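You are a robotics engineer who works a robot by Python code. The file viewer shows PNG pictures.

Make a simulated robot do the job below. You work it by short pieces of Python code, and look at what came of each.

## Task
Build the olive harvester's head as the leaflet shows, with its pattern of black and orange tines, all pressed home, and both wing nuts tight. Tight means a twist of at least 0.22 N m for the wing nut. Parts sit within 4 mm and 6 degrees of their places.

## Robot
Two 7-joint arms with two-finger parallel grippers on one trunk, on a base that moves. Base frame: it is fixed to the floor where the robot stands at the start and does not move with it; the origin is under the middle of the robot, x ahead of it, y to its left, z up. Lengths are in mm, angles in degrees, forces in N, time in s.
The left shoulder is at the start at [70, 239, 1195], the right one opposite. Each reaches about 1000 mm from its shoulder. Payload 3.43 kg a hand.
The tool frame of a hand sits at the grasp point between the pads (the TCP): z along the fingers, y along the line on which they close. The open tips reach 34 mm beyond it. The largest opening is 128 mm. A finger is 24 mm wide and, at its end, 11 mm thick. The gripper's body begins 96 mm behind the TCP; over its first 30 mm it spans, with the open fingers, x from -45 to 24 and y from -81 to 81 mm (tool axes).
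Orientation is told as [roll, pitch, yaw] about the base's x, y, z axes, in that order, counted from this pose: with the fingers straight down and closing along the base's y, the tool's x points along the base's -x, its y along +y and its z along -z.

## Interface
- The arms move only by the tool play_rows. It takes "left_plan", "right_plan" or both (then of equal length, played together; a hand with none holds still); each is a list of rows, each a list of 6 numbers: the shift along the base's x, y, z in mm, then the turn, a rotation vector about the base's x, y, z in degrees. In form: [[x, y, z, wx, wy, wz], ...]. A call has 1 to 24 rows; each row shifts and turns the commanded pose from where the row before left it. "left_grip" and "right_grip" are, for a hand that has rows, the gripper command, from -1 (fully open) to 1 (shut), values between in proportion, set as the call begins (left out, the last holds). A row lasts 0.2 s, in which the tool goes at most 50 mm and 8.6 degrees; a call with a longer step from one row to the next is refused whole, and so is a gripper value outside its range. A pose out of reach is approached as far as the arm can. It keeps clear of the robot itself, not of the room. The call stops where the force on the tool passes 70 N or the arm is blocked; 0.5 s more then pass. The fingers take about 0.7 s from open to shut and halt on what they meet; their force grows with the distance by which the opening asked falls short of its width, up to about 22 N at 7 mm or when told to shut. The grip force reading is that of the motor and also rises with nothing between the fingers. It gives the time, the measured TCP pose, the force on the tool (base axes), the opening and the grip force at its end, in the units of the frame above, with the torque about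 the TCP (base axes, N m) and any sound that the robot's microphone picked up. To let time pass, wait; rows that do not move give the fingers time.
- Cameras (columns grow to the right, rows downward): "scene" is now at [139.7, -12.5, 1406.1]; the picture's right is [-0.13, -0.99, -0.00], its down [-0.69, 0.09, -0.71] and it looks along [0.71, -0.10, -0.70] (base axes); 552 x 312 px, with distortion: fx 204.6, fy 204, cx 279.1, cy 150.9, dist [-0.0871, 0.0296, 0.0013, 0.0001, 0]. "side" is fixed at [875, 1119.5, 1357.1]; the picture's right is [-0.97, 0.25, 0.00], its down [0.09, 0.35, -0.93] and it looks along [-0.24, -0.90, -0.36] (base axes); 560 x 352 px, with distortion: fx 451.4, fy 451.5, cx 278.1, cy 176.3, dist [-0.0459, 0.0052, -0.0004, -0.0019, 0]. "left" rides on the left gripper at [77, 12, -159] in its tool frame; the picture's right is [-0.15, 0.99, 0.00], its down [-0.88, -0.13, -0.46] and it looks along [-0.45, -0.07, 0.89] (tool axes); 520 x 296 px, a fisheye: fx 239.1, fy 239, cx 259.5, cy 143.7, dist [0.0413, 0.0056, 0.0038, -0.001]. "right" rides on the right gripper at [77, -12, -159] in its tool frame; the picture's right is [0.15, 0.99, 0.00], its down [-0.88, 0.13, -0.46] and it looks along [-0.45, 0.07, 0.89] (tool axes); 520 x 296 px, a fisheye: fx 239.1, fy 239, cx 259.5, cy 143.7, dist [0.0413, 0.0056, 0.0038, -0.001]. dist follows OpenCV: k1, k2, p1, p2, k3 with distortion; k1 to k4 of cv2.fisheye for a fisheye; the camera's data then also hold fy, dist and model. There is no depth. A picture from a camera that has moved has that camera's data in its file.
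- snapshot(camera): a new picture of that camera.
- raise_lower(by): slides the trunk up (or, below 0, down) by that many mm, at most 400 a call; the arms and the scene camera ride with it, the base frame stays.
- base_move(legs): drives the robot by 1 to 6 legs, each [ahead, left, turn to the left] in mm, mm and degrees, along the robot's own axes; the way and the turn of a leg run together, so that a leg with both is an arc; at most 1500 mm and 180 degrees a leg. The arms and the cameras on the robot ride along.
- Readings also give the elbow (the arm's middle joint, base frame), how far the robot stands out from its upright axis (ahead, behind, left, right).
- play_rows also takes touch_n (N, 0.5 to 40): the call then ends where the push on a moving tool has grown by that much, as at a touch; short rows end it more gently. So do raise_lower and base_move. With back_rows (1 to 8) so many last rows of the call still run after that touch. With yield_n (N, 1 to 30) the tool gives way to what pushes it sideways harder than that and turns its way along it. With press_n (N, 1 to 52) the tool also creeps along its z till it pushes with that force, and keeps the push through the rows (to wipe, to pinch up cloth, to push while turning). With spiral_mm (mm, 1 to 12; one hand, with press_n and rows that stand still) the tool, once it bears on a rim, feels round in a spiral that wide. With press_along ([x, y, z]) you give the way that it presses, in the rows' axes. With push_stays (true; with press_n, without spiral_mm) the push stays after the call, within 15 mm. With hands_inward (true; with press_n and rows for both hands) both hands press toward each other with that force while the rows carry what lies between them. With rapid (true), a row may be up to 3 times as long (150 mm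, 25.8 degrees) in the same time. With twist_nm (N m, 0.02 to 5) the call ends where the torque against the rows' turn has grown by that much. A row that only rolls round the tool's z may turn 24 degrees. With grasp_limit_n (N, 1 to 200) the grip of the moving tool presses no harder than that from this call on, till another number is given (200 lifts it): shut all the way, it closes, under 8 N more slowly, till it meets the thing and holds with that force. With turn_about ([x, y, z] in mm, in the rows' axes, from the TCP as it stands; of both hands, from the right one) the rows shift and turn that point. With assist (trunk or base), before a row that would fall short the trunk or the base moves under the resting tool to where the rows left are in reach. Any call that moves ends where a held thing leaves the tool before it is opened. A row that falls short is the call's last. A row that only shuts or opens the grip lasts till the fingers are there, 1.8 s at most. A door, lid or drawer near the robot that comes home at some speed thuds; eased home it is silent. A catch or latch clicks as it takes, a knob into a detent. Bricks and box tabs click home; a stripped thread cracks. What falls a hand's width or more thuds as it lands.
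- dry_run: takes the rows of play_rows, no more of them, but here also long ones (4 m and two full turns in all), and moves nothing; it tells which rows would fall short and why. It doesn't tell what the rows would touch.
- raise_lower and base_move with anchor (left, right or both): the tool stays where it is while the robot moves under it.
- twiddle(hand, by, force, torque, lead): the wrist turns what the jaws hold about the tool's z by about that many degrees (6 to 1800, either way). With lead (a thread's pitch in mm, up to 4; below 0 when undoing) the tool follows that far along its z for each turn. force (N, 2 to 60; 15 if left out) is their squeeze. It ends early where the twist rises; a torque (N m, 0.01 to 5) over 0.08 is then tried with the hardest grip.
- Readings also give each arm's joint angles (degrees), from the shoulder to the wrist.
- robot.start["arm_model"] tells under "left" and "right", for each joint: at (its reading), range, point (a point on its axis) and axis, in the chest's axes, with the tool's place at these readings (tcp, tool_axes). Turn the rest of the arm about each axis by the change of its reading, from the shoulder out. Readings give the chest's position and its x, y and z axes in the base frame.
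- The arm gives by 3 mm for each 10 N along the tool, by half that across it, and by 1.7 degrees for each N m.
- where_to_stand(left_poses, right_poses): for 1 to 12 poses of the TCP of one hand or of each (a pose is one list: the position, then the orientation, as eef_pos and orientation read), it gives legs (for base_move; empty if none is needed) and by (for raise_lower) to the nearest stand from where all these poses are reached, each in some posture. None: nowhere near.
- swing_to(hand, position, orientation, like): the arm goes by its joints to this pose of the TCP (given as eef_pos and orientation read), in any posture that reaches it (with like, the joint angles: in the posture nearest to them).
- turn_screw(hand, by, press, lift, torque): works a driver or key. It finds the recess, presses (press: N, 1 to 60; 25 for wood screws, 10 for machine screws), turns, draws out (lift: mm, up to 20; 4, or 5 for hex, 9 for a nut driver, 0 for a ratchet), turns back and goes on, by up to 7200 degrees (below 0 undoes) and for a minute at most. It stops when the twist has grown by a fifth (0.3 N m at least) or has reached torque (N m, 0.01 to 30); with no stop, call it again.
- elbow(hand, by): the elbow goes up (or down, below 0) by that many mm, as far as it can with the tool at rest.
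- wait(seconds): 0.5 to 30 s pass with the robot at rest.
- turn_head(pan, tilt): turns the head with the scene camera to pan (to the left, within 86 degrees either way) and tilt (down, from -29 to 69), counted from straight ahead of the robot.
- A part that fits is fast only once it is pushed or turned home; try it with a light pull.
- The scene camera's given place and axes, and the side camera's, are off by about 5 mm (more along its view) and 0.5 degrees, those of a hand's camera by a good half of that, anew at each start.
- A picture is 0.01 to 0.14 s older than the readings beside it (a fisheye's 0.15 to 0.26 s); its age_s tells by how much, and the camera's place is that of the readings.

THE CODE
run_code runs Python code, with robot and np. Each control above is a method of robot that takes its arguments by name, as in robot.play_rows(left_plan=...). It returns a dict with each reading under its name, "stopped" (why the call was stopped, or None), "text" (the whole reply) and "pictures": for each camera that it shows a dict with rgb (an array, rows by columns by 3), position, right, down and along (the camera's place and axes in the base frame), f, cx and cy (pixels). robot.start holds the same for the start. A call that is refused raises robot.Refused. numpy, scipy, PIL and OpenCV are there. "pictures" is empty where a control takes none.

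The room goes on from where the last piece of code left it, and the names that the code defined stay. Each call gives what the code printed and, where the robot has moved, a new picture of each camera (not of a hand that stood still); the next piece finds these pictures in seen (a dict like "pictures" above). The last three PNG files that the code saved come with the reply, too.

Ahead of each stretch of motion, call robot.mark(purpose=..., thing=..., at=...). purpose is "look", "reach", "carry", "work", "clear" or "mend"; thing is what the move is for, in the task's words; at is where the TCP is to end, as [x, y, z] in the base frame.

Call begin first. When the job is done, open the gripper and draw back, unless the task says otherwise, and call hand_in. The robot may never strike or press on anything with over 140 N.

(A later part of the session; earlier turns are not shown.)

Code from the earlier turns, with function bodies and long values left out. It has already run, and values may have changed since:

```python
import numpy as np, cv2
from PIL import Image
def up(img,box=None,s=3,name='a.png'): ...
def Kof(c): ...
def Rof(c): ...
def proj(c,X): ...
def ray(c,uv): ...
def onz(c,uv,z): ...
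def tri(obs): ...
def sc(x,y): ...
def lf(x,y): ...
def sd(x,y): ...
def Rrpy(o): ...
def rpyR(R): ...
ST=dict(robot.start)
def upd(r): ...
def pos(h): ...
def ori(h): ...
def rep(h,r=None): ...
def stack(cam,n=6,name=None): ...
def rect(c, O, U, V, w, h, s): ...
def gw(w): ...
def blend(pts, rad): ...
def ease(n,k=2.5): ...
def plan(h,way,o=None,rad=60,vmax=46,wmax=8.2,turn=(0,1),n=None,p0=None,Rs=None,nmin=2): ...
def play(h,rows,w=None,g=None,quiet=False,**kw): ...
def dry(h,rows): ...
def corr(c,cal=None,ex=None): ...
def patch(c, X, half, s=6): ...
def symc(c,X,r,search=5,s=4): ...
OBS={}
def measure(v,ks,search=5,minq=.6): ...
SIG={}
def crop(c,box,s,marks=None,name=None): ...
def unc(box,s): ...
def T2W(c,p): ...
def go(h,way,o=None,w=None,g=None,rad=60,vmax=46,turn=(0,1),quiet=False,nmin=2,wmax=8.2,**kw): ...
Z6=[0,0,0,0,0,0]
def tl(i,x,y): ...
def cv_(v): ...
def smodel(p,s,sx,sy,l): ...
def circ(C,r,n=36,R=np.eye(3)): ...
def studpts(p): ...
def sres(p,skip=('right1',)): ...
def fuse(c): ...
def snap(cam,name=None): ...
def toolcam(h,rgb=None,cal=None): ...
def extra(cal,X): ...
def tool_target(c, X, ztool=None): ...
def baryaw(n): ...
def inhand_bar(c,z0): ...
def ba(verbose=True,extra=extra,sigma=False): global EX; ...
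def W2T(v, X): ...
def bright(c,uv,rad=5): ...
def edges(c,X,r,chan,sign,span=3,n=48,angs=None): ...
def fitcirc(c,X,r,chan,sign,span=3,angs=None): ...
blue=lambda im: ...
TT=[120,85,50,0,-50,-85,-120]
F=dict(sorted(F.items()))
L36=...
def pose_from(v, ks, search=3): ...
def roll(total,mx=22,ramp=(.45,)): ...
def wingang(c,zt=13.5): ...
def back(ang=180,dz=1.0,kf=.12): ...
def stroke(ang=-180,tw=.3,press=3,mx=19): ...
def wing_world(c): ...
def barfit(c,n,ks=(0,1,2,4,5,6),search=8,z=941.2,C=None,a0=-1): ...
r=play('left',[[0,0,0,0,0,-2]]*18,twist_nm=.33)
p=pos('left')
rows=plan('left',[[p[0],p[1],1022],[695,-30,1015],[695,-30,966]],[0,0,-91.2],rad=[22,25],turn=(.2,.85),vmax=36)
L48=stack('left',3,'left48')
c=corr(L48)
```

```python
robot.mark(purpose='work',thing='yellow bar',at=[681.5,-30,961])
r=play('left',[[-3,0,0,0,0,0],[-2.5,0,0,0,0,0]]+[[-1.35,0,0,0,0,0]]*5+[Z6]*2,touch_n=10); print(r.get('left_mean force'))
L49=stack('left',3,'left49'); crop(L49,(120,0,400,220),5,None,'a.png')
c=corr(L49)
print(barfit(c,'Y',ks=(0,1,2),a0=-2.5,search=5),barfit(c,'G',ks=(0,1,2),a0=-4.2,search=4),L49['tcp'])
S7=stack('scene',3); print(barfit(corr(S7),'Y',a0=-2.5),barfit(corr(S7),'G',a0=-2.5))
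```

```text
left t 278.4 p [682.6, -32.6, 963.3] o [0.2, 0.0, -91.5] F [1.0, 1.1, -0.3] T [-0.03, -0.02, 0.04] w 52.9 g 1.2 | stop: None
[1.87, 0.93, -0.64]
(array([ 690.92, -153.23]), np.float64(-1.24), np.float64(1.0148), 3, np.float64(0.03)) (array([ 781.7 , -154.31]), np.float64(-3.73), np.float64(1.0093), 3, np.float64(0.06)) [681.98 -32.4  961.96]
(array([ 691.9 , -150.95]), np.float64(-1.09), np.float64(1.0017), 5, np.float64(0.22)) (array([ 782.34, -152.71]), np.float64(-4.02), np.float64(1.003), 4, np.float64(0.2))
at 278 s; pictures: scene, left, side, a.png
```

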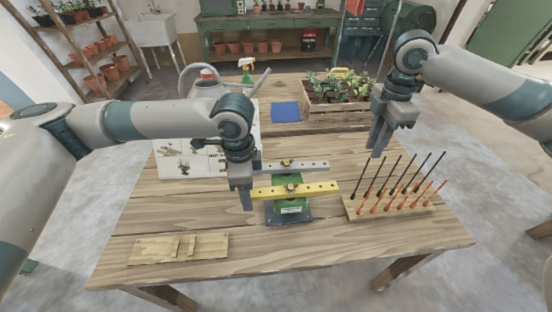

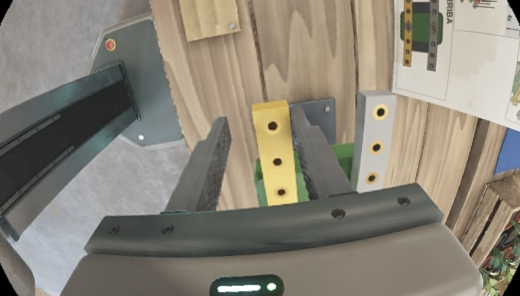

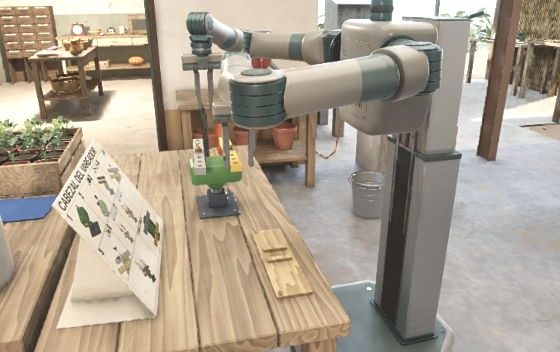

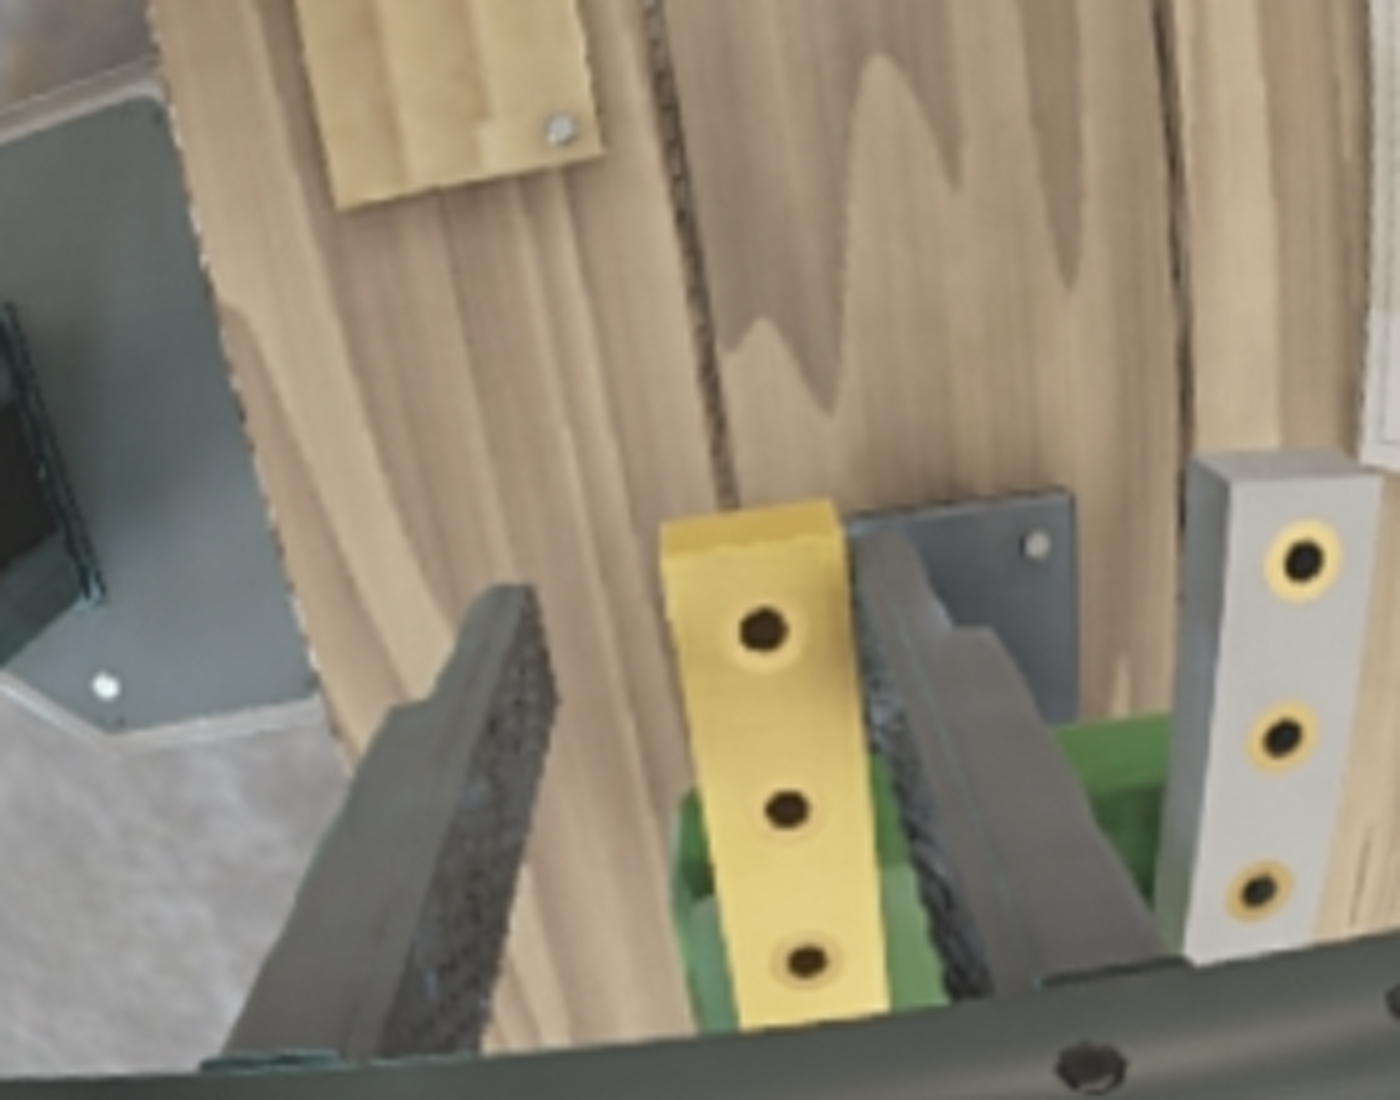

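```python
robot.mark(purpose='reach',thing='grey bar',at=[784,-32,962])
p=pos('left')
rows=plan('left',[[p[0]+5,p[1],1000],[784.5,-32,1000],[784.5,-32,966]],[0,0,-91.2],rad=[16,16],vmax=30)
play('left',np.vstack([rows,[[0,0,-2.5,0,0,0],[0,0,-1.5,0,0,0],Z6,Z6]]))
L50=stack('left',3,'left50'); crop(L50,(120,0,400,220),5,None,'a.png')
c=corr(L50)
print(barfit(c,'Y',ks=(0,1,2),a0=-2.5,search=5),barfit(c,'G',ks=(0,1,2),a0=-4.2,search=4),L50['tcp'])
S7=stack('scene',3); print(barfit(corr(S7),'Y',a0=-2.5),barfit(corr(S7),'G',a0=-2.5))
Y=symc(c,[789,-32.5,941.2],6.5,5)[0]; print(Y,Y-L50['tcp'])
```

```text
left t 280.6 p [782.7, -30.6, 960.3] o [-0.3, 0.1, -91.0] F [-0.2, -0.3, -0.4] T [0.02, 0.0, 0.03] w 52.4 g 0.1 | stop: None
(array([ 689.83, -150.3 ]), np.float64(-0.74), np.float64(1.0065), 2, np.float64(0.0)) (array([ 780.28, -152.43]), np.float64(-3.91), np.float64(1.0092), 3, np.float64(0.02)) [782.67 -29.88 960.78]
(array([ 692.05, -150.84]), np.float64(-0.82), np.float64(1.0032), 6, np.float64(0.36)) (array([ 782.14, -152.7 ]), np.float64(-4.01), np.float64(1.0028), 5, np.float64(0.24))
[788.55 -31.61 941.2 ] [  5.88  -1.72 -19.58]
at 281 s; pictures: scene, left, side, a.png
```

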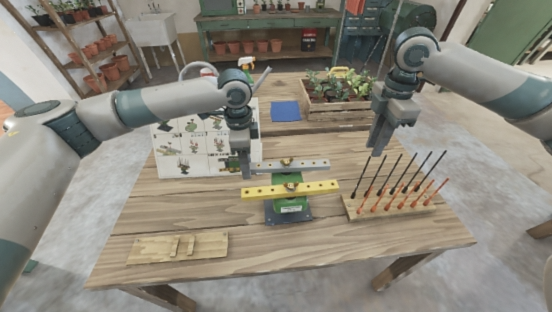

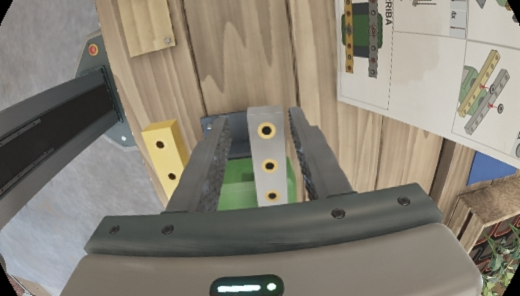

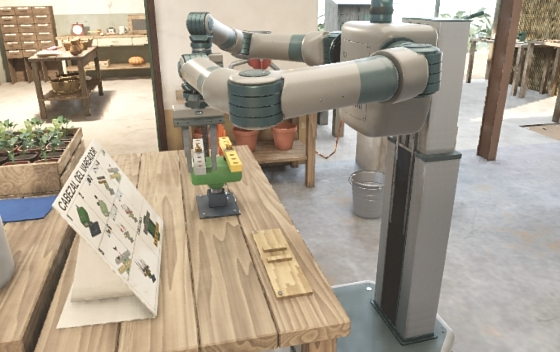

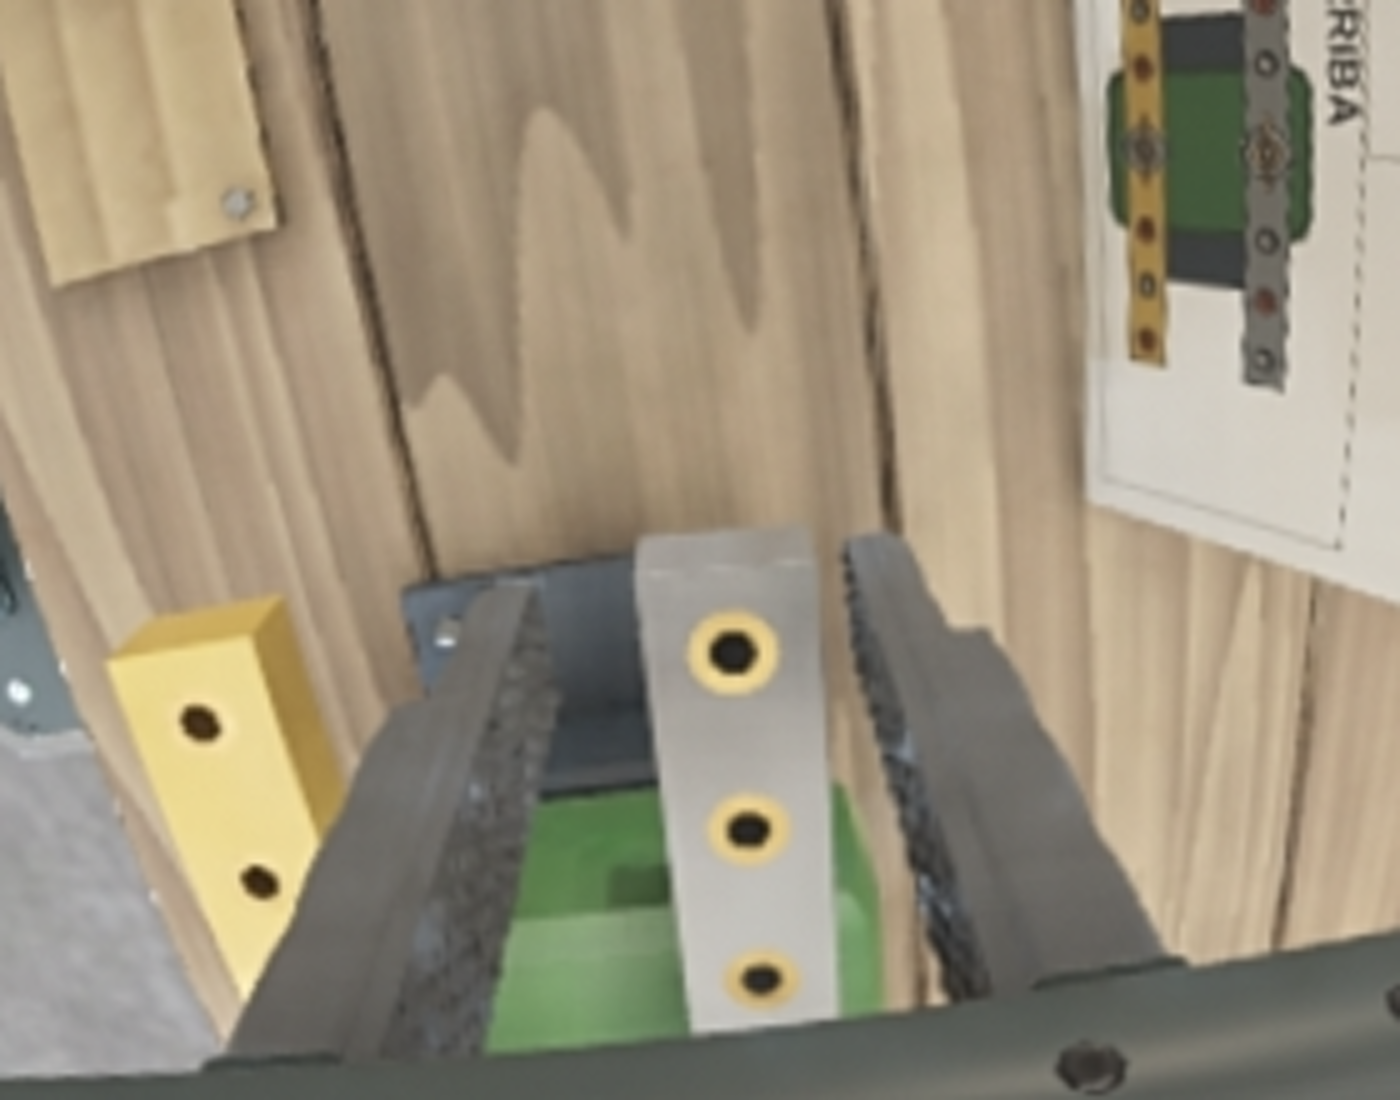

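```python
robot.mark(purpose='work',thing='grey bar',at=[771.3,-31,961])
r=play('left',[[-3,0,0,0,0,0],[-2.2,0,0,0,0,0]]+[[-1.25,0,0,0,0,0]]*5+[Z6]*2,touch_n=10); print(r.get('left_mean force'))
L51=stack('left',3,'left51'); c=corr(L51)
print(barfit(c,'G',ks=(0,1,2),a0=-2.5,search=5),L51['tcp'])
S7=stack('scene',3); print(barfit(corr(S7),'Y',a0=-2.5),barfit(corr(S7),'G',a0=-2.5))
```

```text
left t 282.6 p [773.4, -30.9, 958.9] o [-0.2, 0.1, -91.1] F [1.9, -0.8, -0.1] T [0.01, -0.02, -0.02] w 52.6 g 0.5 | stop: None
[2.12, 0.43, -0.19]
(array([ 779.52, -152.51]), np.float64(-2.15), np.float64(1.0044), 3, np.float64(0.06)) [772.67 -30.93 958.98]
(array([ 692.06, -150.83]), np.float64(-0.82), np.float64(1.0029), 6, np.float64(0.31)) (array([ 781.96, -152.7 ]), np.float64(-1.87), np.float64(1.0004), 5, np.float64(0.63))
at 283 s; pictures: scene, left, side
```

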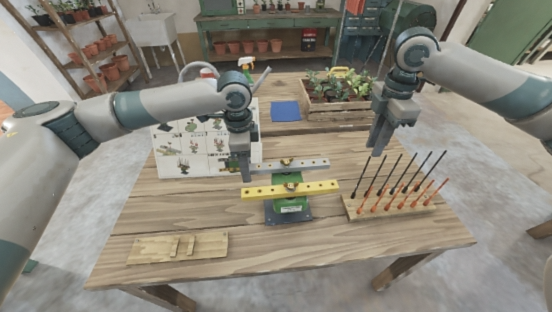

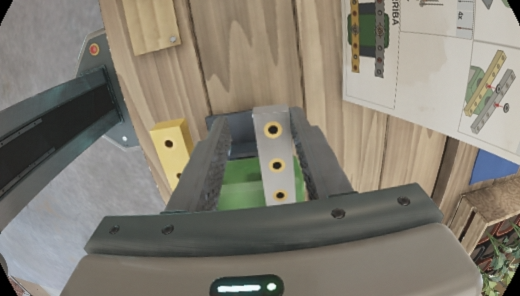

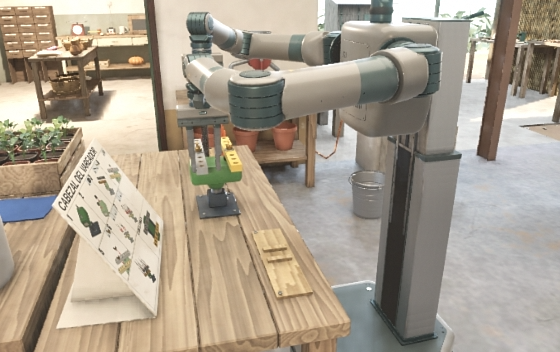

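```python
play('left',[[-1,0,0,0,0,0],[-.7,0,0,0,0,0]],touch_n=10)
robot.mark(purpose='clear',thing='grey bar',at=[600,250,1000])
p=pos('left')
rows=plan('left',[[p[0]+6,p[1]+3,1005],[600,250,1000]],None,rad=[28],vmax=44)
r=play('left',rows)
S8=stack('scene',5,'scene8'); print(barfit(corr(S8),'Y'),barfit(corr(S8),'G'))
crop(S8,(230,145,350,215),10,None,'b.png')
pr=pos('right')
for way in ([[732,-387,965]],):
    rows=np.vstack([plan('right',[[731,-387,965]]),plan('right',[[731,-387,1165],[783,-32,1165],[783,-32,1120]],p0=[731,-387,965],vmax=140)])
    dry('right',rows)
    rows=np.vstack([plan('right',[[731,-387,965]]),plan('right',[[731,-387,1165],[693,-65,1165],[693,-65,1120]],p0=[731,-387,965],vmax=140)])
    dry('right',rows)
print(ST['right_joint angles'],ST['chest position'])
```

```text
left t 283.4 p [771.3, -31.1, 960.6] o [-0.2, 0.1, -90.9] F [1.8, 0.3, 0.2] T [0.04, -0.09, 0.04] w 52.7 g 1.5 | stop: None
left t 286.5 p [598.7, 251.7, 999.4] o [-0.1, 0.0, -91.1] F [0.5, 0.2, 0.2] T [0.06, -0.04, -0.01] w 52.2 g 0.0 | stop: None
(array([ 691.96, -150.84]), np.float64(-0.75), np.float64(1.0034), 6, np.float64(0.34)) (array([ 781.87, -152.47]), np.float64(-0.23), np.float64(1.0011), 6, np.float64(0.46))
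dry: every row is in reach
dry: every row is in reach
[85.9, 57.4, -70.0, 117.5, 95.8, -105.5, -28.4] [219.1, -65.5, 1200.4]
at 287 s; pictures: scene, left, side, b.png
```

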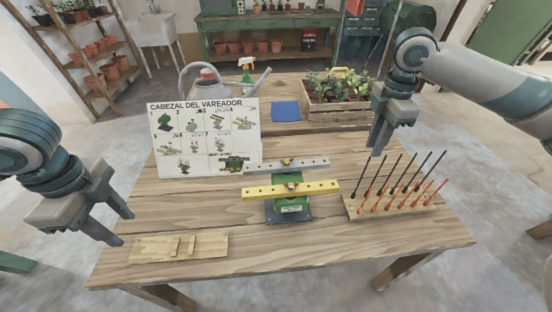

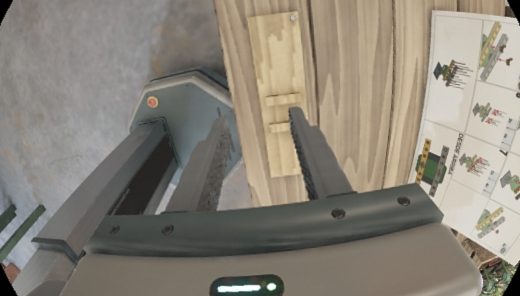

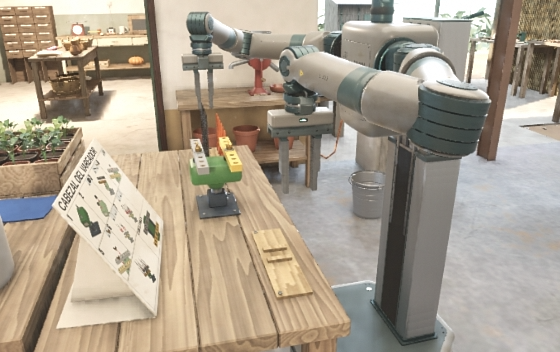

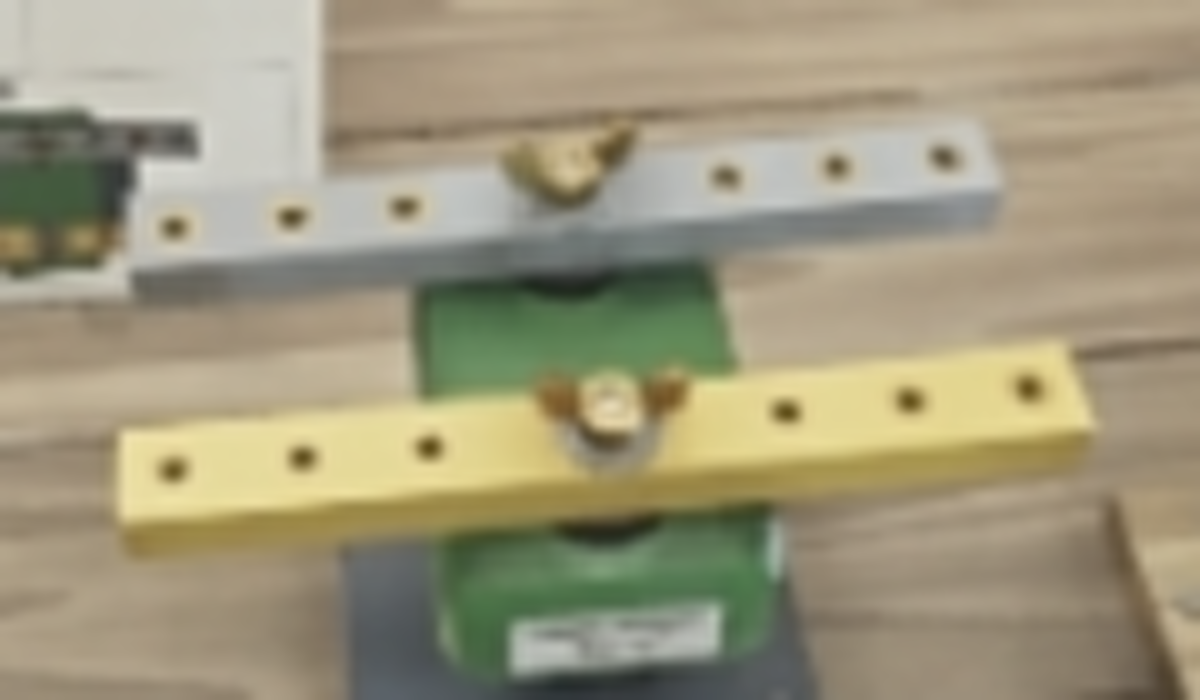

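```python
robot.mark(purpose='reach',thing='black tine',at=[731.3,-386.6,945])
r=upd(robot.raise_lower(by=110,anchor='right')); rep('right'); print(ST['right_joint angles'],ST['chest position'],ST['left_eef_pos'])
R3=stack('right',4,'right3'); c=corr(R3)
m=proj(c,[F[k][0] for k in('B1','B2','O1','O2','O3','fB1','fB2','fO1','fO2','rs1')]+list(T2W(c,[[x,y*12.9,34] for x in(-12,12) for y in(-1,1)])))
crop(R3,(215,5,335,145),8,m,'a.png'); print(R3['tcp'])
```

```text
right t 288.7 p [731.5, -384.7, 1048.7] o [0.2, 0.0, 88.8] F [0.7, 0.5, -0.4] T [0.01, 0.01, 0.03] w 25.8 g 0.0 | stop: None
[75.2, 58.6, -74.6, 118.8, 84.7, -96.0, -29.9] [218.6, -65.9, 1308.9] [598.4, 251.8, 1107.9]
[ 731.39 -384.22 1048.45]
at 289 s; pictures: scene, left, side, a.png
```

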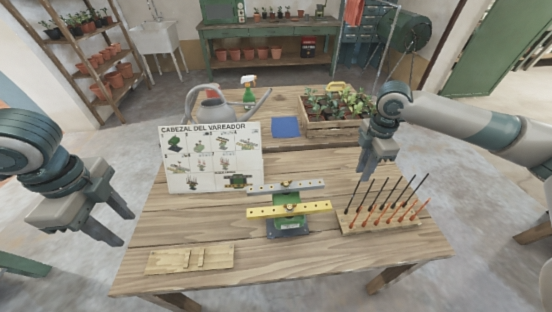

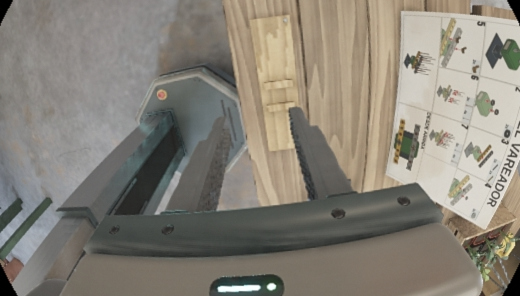

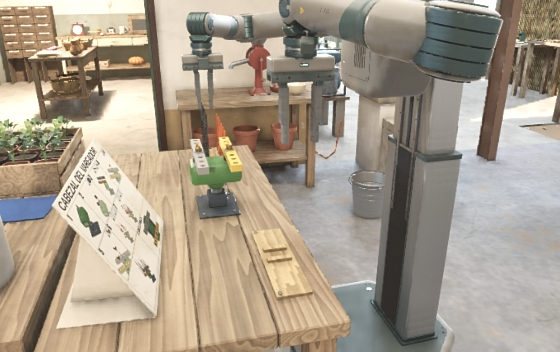

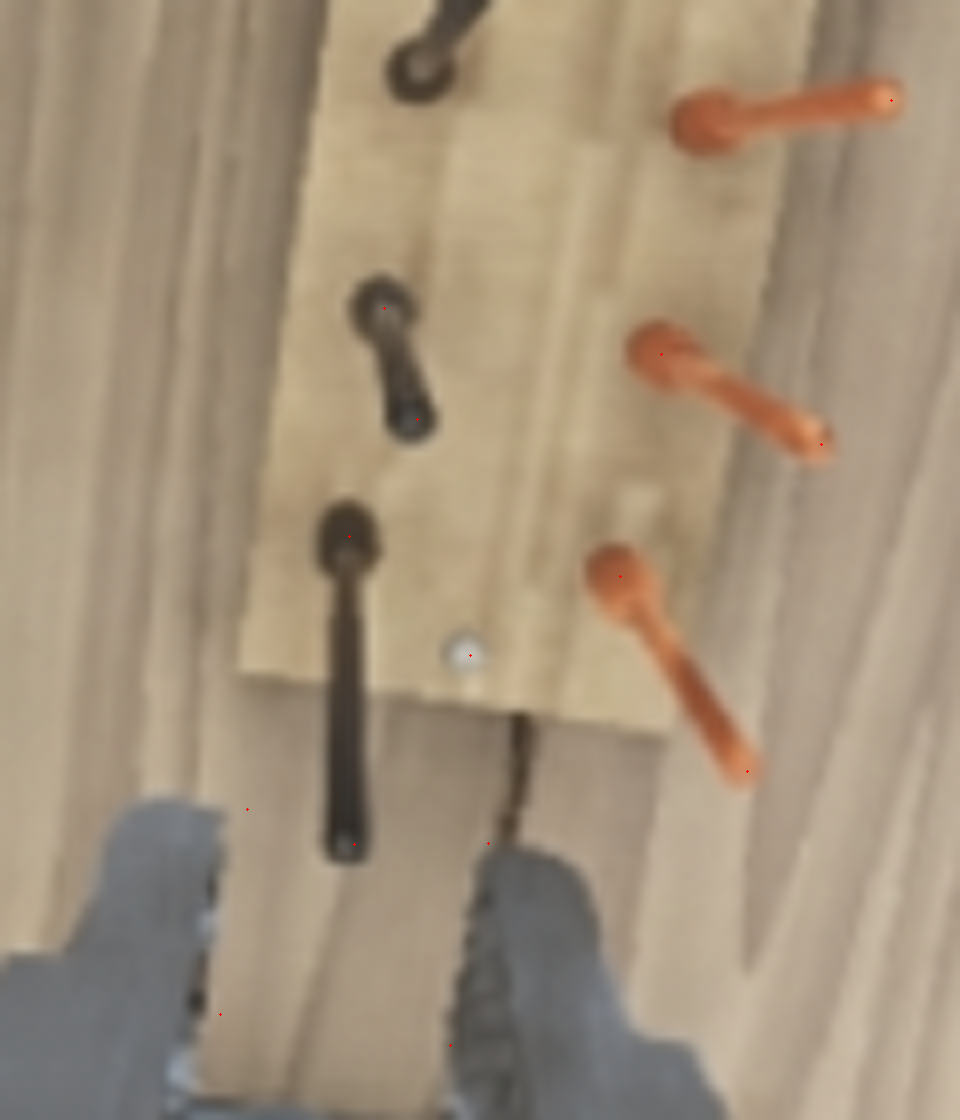

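```python
tl_=toolcam('left'); u=unc((190,60),9)
a=onz(tl_,u(412,500),34);b=onz(tl_,u(803,452),34); print('left cam corners',a,b,L36['w'])
u=unc((215,5),8); tr_=toolcam('right'); ca,cb=np.array(u(226,808)),np.array(u(487,846))
print('right cam corners',onz(tr_,ca,34),onz(tr_,cb,34),R3['w'])
XC=.5*(a[0]+b[0])
_ex0=extra
def extra2(cal,X):
    t=toolcam('right',cal=cal['right']); m=.5*(onz(t,ca,34)+onz(t,cb,34))
    return np.r_[_ex0(cal,X),m[1]/.3,(m[0]-XC)/.6]
for k,xy in {'B1':(345,843),'B2':(411,418),'O1':(742,768),'O2':(816,442),'O3':(884,97),'rs1':(466,654),'fB1':(347,531),'fB2':(382,306),'fB3':(421,70),'fO1':(616,572),'fO2':(659,352),'fO3':(703,123)}.items():
    OBS[('right3',k)]=np.array(u(*xy)); SIG[('right3',k)]=.3
# bars were turned: forget their old hole observations from here on (kept under other names)
for (v,k) in list(OBS):
    if k[0] in 'GY' and k[1].isdigit():
        OBS[(v,'old'+k)]=OBS.pop((v,k)); F['old'+k]=F[k]
ba(['B','O','fB','fO','rs'],extra=extra2)
print(W2T('right3',[F['B1'][0],F['fB1'][0]]))
```

```text
left cam corners [ 10.06 -19.28  34.  ] [ 9.48 18.95 34.  ] 35.9
right cam corners [ 11.79 -15.06  34.  ] [11.6  12.87 34.  ] 25.8
left [-0.15 -0.89 -5.92  0.48 -0.12  0.09] +- [0.37 0.84 1.56 0.08 0.08 0.06]
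right [ 2.    2.53  0.66  0.1  -0.06 -0.03] +- [0.47 0.78 1.91 0.12 0.1  0.13]
B1 [ 731.06 -385.7   995.56] +- [0.48 0.55 1.64]
B2 [ 730.19 -435.69  995.5 ] +- [0.5  0.67 1.67]
B3 [ 728.05 -483.84  996.63] +- [1.19 2.36 2.13]
B5 [ 730.94 -590.82  989.79] +- [4.32 5.87 6.09]
B6 [ 723.28 -631.09  999.25] +- [5.55 9.01 7.73]
O1 [ 671.6  -384.67  936.56] +- [0.48 0.57 1.67]
O2 [ 669.9  -434.39  935.65] +- [0.53 0.69 1.76]
O3 [ 669.15 -484.3   936.26] +- [0.58 0.85 1.79]
O4 [ 668.24 -534.02  936.01] +- [1.55 2.4  3.86]
O5 [ 667.8  -585.81  933.83] +- [1.84 3.49 4.48]
O6 [ 667.73 -638.36  931.27] +- [2.15 4.77 5.09]
fB1 [ 731.49 -386.35  791.55] +- [0.7  0.79 2.69]
fB2 [ 730.11 -435.98  789.17] +- [0.71 0.86 2.31]
fB3 [ 728.74 -486.46  789.72] +- [0.75 1.04 2.33]
fB4 [ 728.69 -538.6   787.94] +- [2.26 4.93 5.21]
fB5 [ 724.9  -583.58  794.6 ] +- [3.12 4.21 7.36]
fB6 [ 721.97 -630.61  798.33] +- [3.5  5.57 8.26]
fO1 [ 671.22 -384.96  789.05] +- [0.63 0.73 2.13]
fO2 [ 670.21 -434.65  789.53] +- [0.68 0.85 2.2 ]
fO3 [ 669.02 -485.02  789.86] +- [0.71 1.01 2.24]
fO4 [ 667.2  -534.72  792.1 ] +- [1.92 2.83 5.94]
fO5 [ 665.89 -583.55  793.43] +- [2.13 3.79 6.62]
fO6 [ 664.52 -632.6   794.43] +- [2.33 4.9  7.24]
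rs1 [ 701.62 -362.55  790.93] +- [0.61 0.67 2.  ]
rs2 [ 694.3  -657.43  790.57] +- [2.38 4.57 6.25]
[[  1.65  -0.12  52.96]
 [  2.58  -1.27 256.97]]
at 289 s; pictures: none, as the robot has not moved
```

```python
def extra3(cal,X):
    zs=[X[k][2] for k in X if k.startswith('old')]
    return np.r_[extra2(cal,X),(np.mean(zs)-940.3)/.3]
ba(['B1','B2','O1','fB1','rs','tip','old'],extra=extra3)
t=W2T('right3',[F['B1'][0],F['fB1'][0]]); print(t)
d=ori('right')@np.r_[t[0,:2],0]; p=pos('right'); dz=945-R3['tcp'][2]
rows=plan('right',[p+[d[0],d[1],-25],p+[d[0],d[1],dz]],[0,0,89],rad=15,vmax=30)
play('right',np.vstack([rows,[Z6]*2]))
R4=stack('right',3,'right4')
play('right',[Z6]*3,g=1)
R5=stack('right',3,'right5')
Image.fromarray(np.hstack([crop(R4,(225,55,305,175),9),crop(R5,(225,55,305,175),9)])).save('a.png'); print(R4['tcp'],R5['tcp'])
```

```text
left [-0.24 -2.46 -2.8   0.47 -0.13  0.11] +- [0.37 0.49 0.74 0.08 0.08 0.06]
right [ 2.12  1.7   3.91  0.05 -0.05 -0.02] +- [0.46 0.76 1.35 0.12 0.1  0.13]
B1 [ 730.84 -385.36  992.4 ] +- [0.47 0.56 0.93]
B2 [ 729.98 -435.28  992.36] +- [0.5  0.69 0.99]
O1 [ 671.46 -384.4   933.47] +- [0.48 0.58 1.03]
fB1 [ 731.28 -386.16  788.29] +- [0.7 0.8 2.3]
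rs1 [ 701.41 -362.41  787.82] +- [0.6  0.68 1.51]
rs2 [ 694.11 -656.96  787.52] +- [2.38 4.59 6.13]
tipF [ 780.86 -151.59  951.12] +- [0.3  0.4  0.91]
tipN [ 691.24 -149.74  951.73] +- [0.28 0.3  0.73]
oldG0 [782.28 -31.82 940.82] +- [0.63 0.68 0.95]
oldG1 [782.03 -66.61 940.7 ] +- [0.46 0.37 0.68]
oldG2 [ 781.8  -101.54  940.35] +- [0.44 0.32 0.74]
oldG4 [ 780.79 -201.73  940.28] +- [0.48 0.49 0.84]
oldG5 [ 780.42 -236.75  940.38] +- [0.53 0.67 0.97]
oldG6 [ 779.85 -271.42  941.04] +- [1.18 1.76 2.67]
oldY1 [692.58 -64.68 940.08] +- [0.32 0.45 0.75]
oldY4 [ 690.51 -199.82  940.38] +- [0.3  0.42 0.74]
oldY5 [ 690.   -234.87  940.21] +- [0.32 0.56 0.81]
oldY6 [ 689.47 -269.78  940.28] +- [0.35 0.72 0.89]
oldY2 [692.12 -99.49 939.95] +- [0.33 0.37 0.77]
[[  1.23   0.06  56.07]
 [  2.27  -1.14 260.18]]
right t 290.4 p [730.2, -386.3, 946.0] o [0.3, 0.0, 88.7] F [0.3, -0.1, -0.2] T [-0.01, 0.0, 0.0] w 25.8 g 0.1 | stop: None
right t 292.0 p [729.7, -386.7, 946.2] o [-0.2, 0.0, 88.8] F [-0.6, 0.3, 0.4] T [0.03, 0.0, -0.01] w 4.9 g 21.9 | stop: None
[ 730.28 -386.28  946.37] [ 730.28 -386.    946.65]
at 292 s; pictures: scene, right, side, a.png
```

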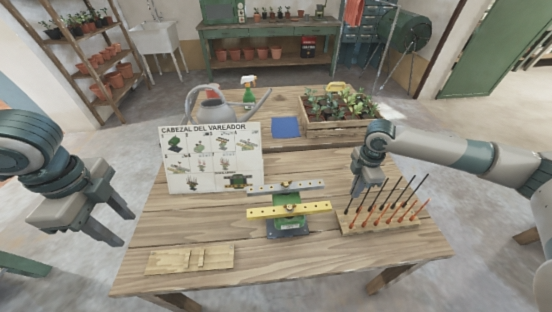

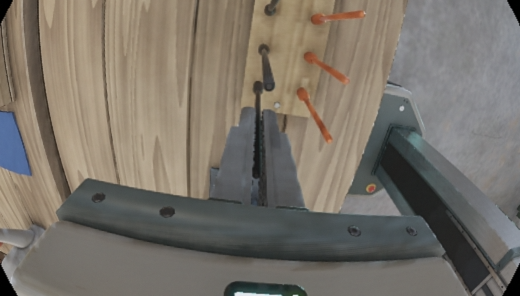

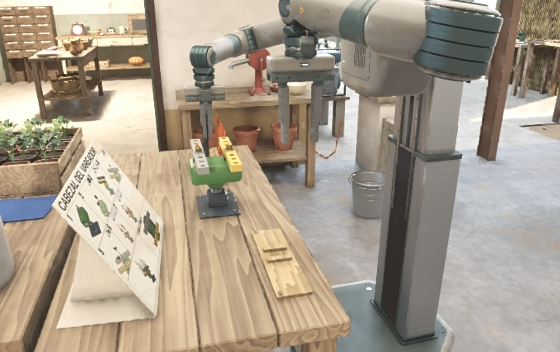

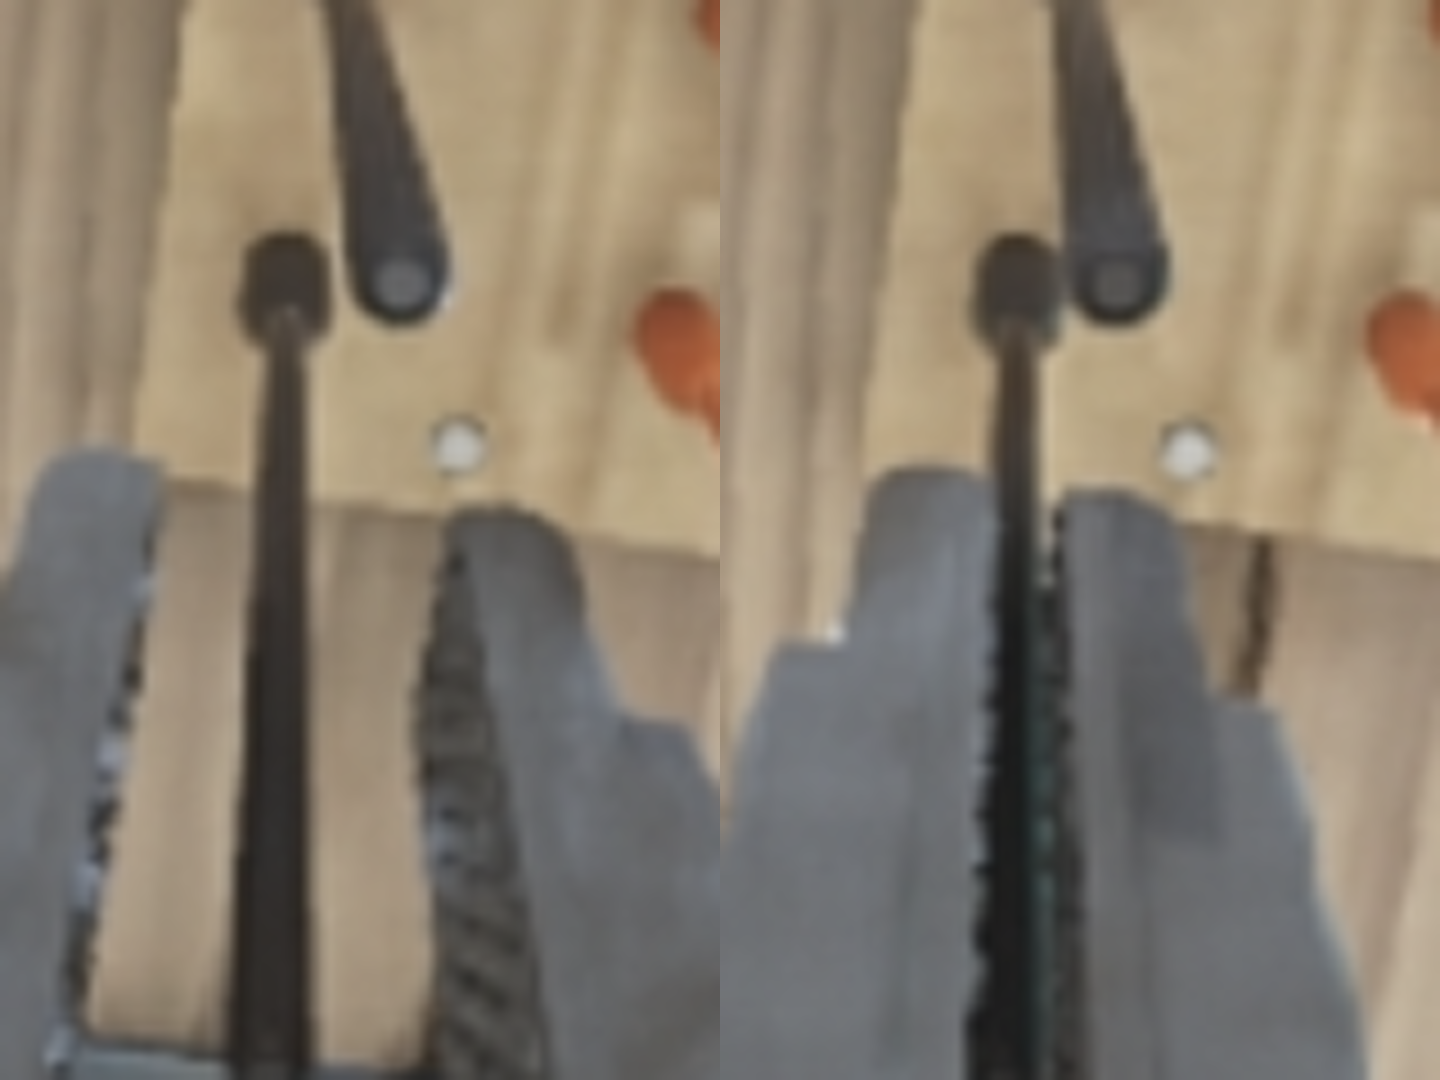

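```python
def sethole(n,C,ang):
    ax=np.array([-np.sin(np.radians(ang)),np.cos(np.radians(ang)),0])
    for i,t in enumerate(TT):
        if t: F[n+str(i)]=(np.r_[C[:2],940.0]+ax*t,6.5)
sethole('G',F['tipF'][0],-.3);sethole('Y',F['tipN'][0],-.8)
H=F['G0'][0]; p=pos('right'); ZP=R5['tcp'][2]
robot.mark(purpose='carry',thing='black tine',at=[H[0],H[1],1101])
rows=plan('right',[[p[0],p[1],1110],[p[0]+15,-300,1170],[H[0],H[1],1170],[H[0],H[1],1142]],[0,0,89],rad=[70,50,25])
rows=np.vstack([rows,[[0,0,-3,0,0,0],[0,0,-2,0,0,0],Z6,Z6]])
print(len(rows),rows[:4,:3]); d=robot.dry_run(right_plan=rows.tolist());print(d['text'])
if 'every row' in d['text']:
    play('right',rows)
    R6=stack('right',4,'right6'); crop(R6,(215,5,345,125),9,None,'a.png')
    D3=stack('side',4); crop(D3,(170,95,250,185),12,None,'b.png')
    S9=stack('scene',4); crop(S9,(225,135,345,225),10,None,'c.png')
```

```text
18 [[ 0.    0.   13.83]
 [ 0.    0.   36.2 ]
 [ 0.    0.01 44.75]
 [ 0.97  5.63 44.24]]
every row is in reach
right t 296.3 p [784.3, -31.5, 1139.0] o [0.0, -0.3, 89.2] F [0.4, -0.8, -0.3] T [0.02, 0.01, 0.02] w 4.9 g 22.0 | stop: None
at 296 s; pictures: scene, right, side, a.png, b.png, c.png
```

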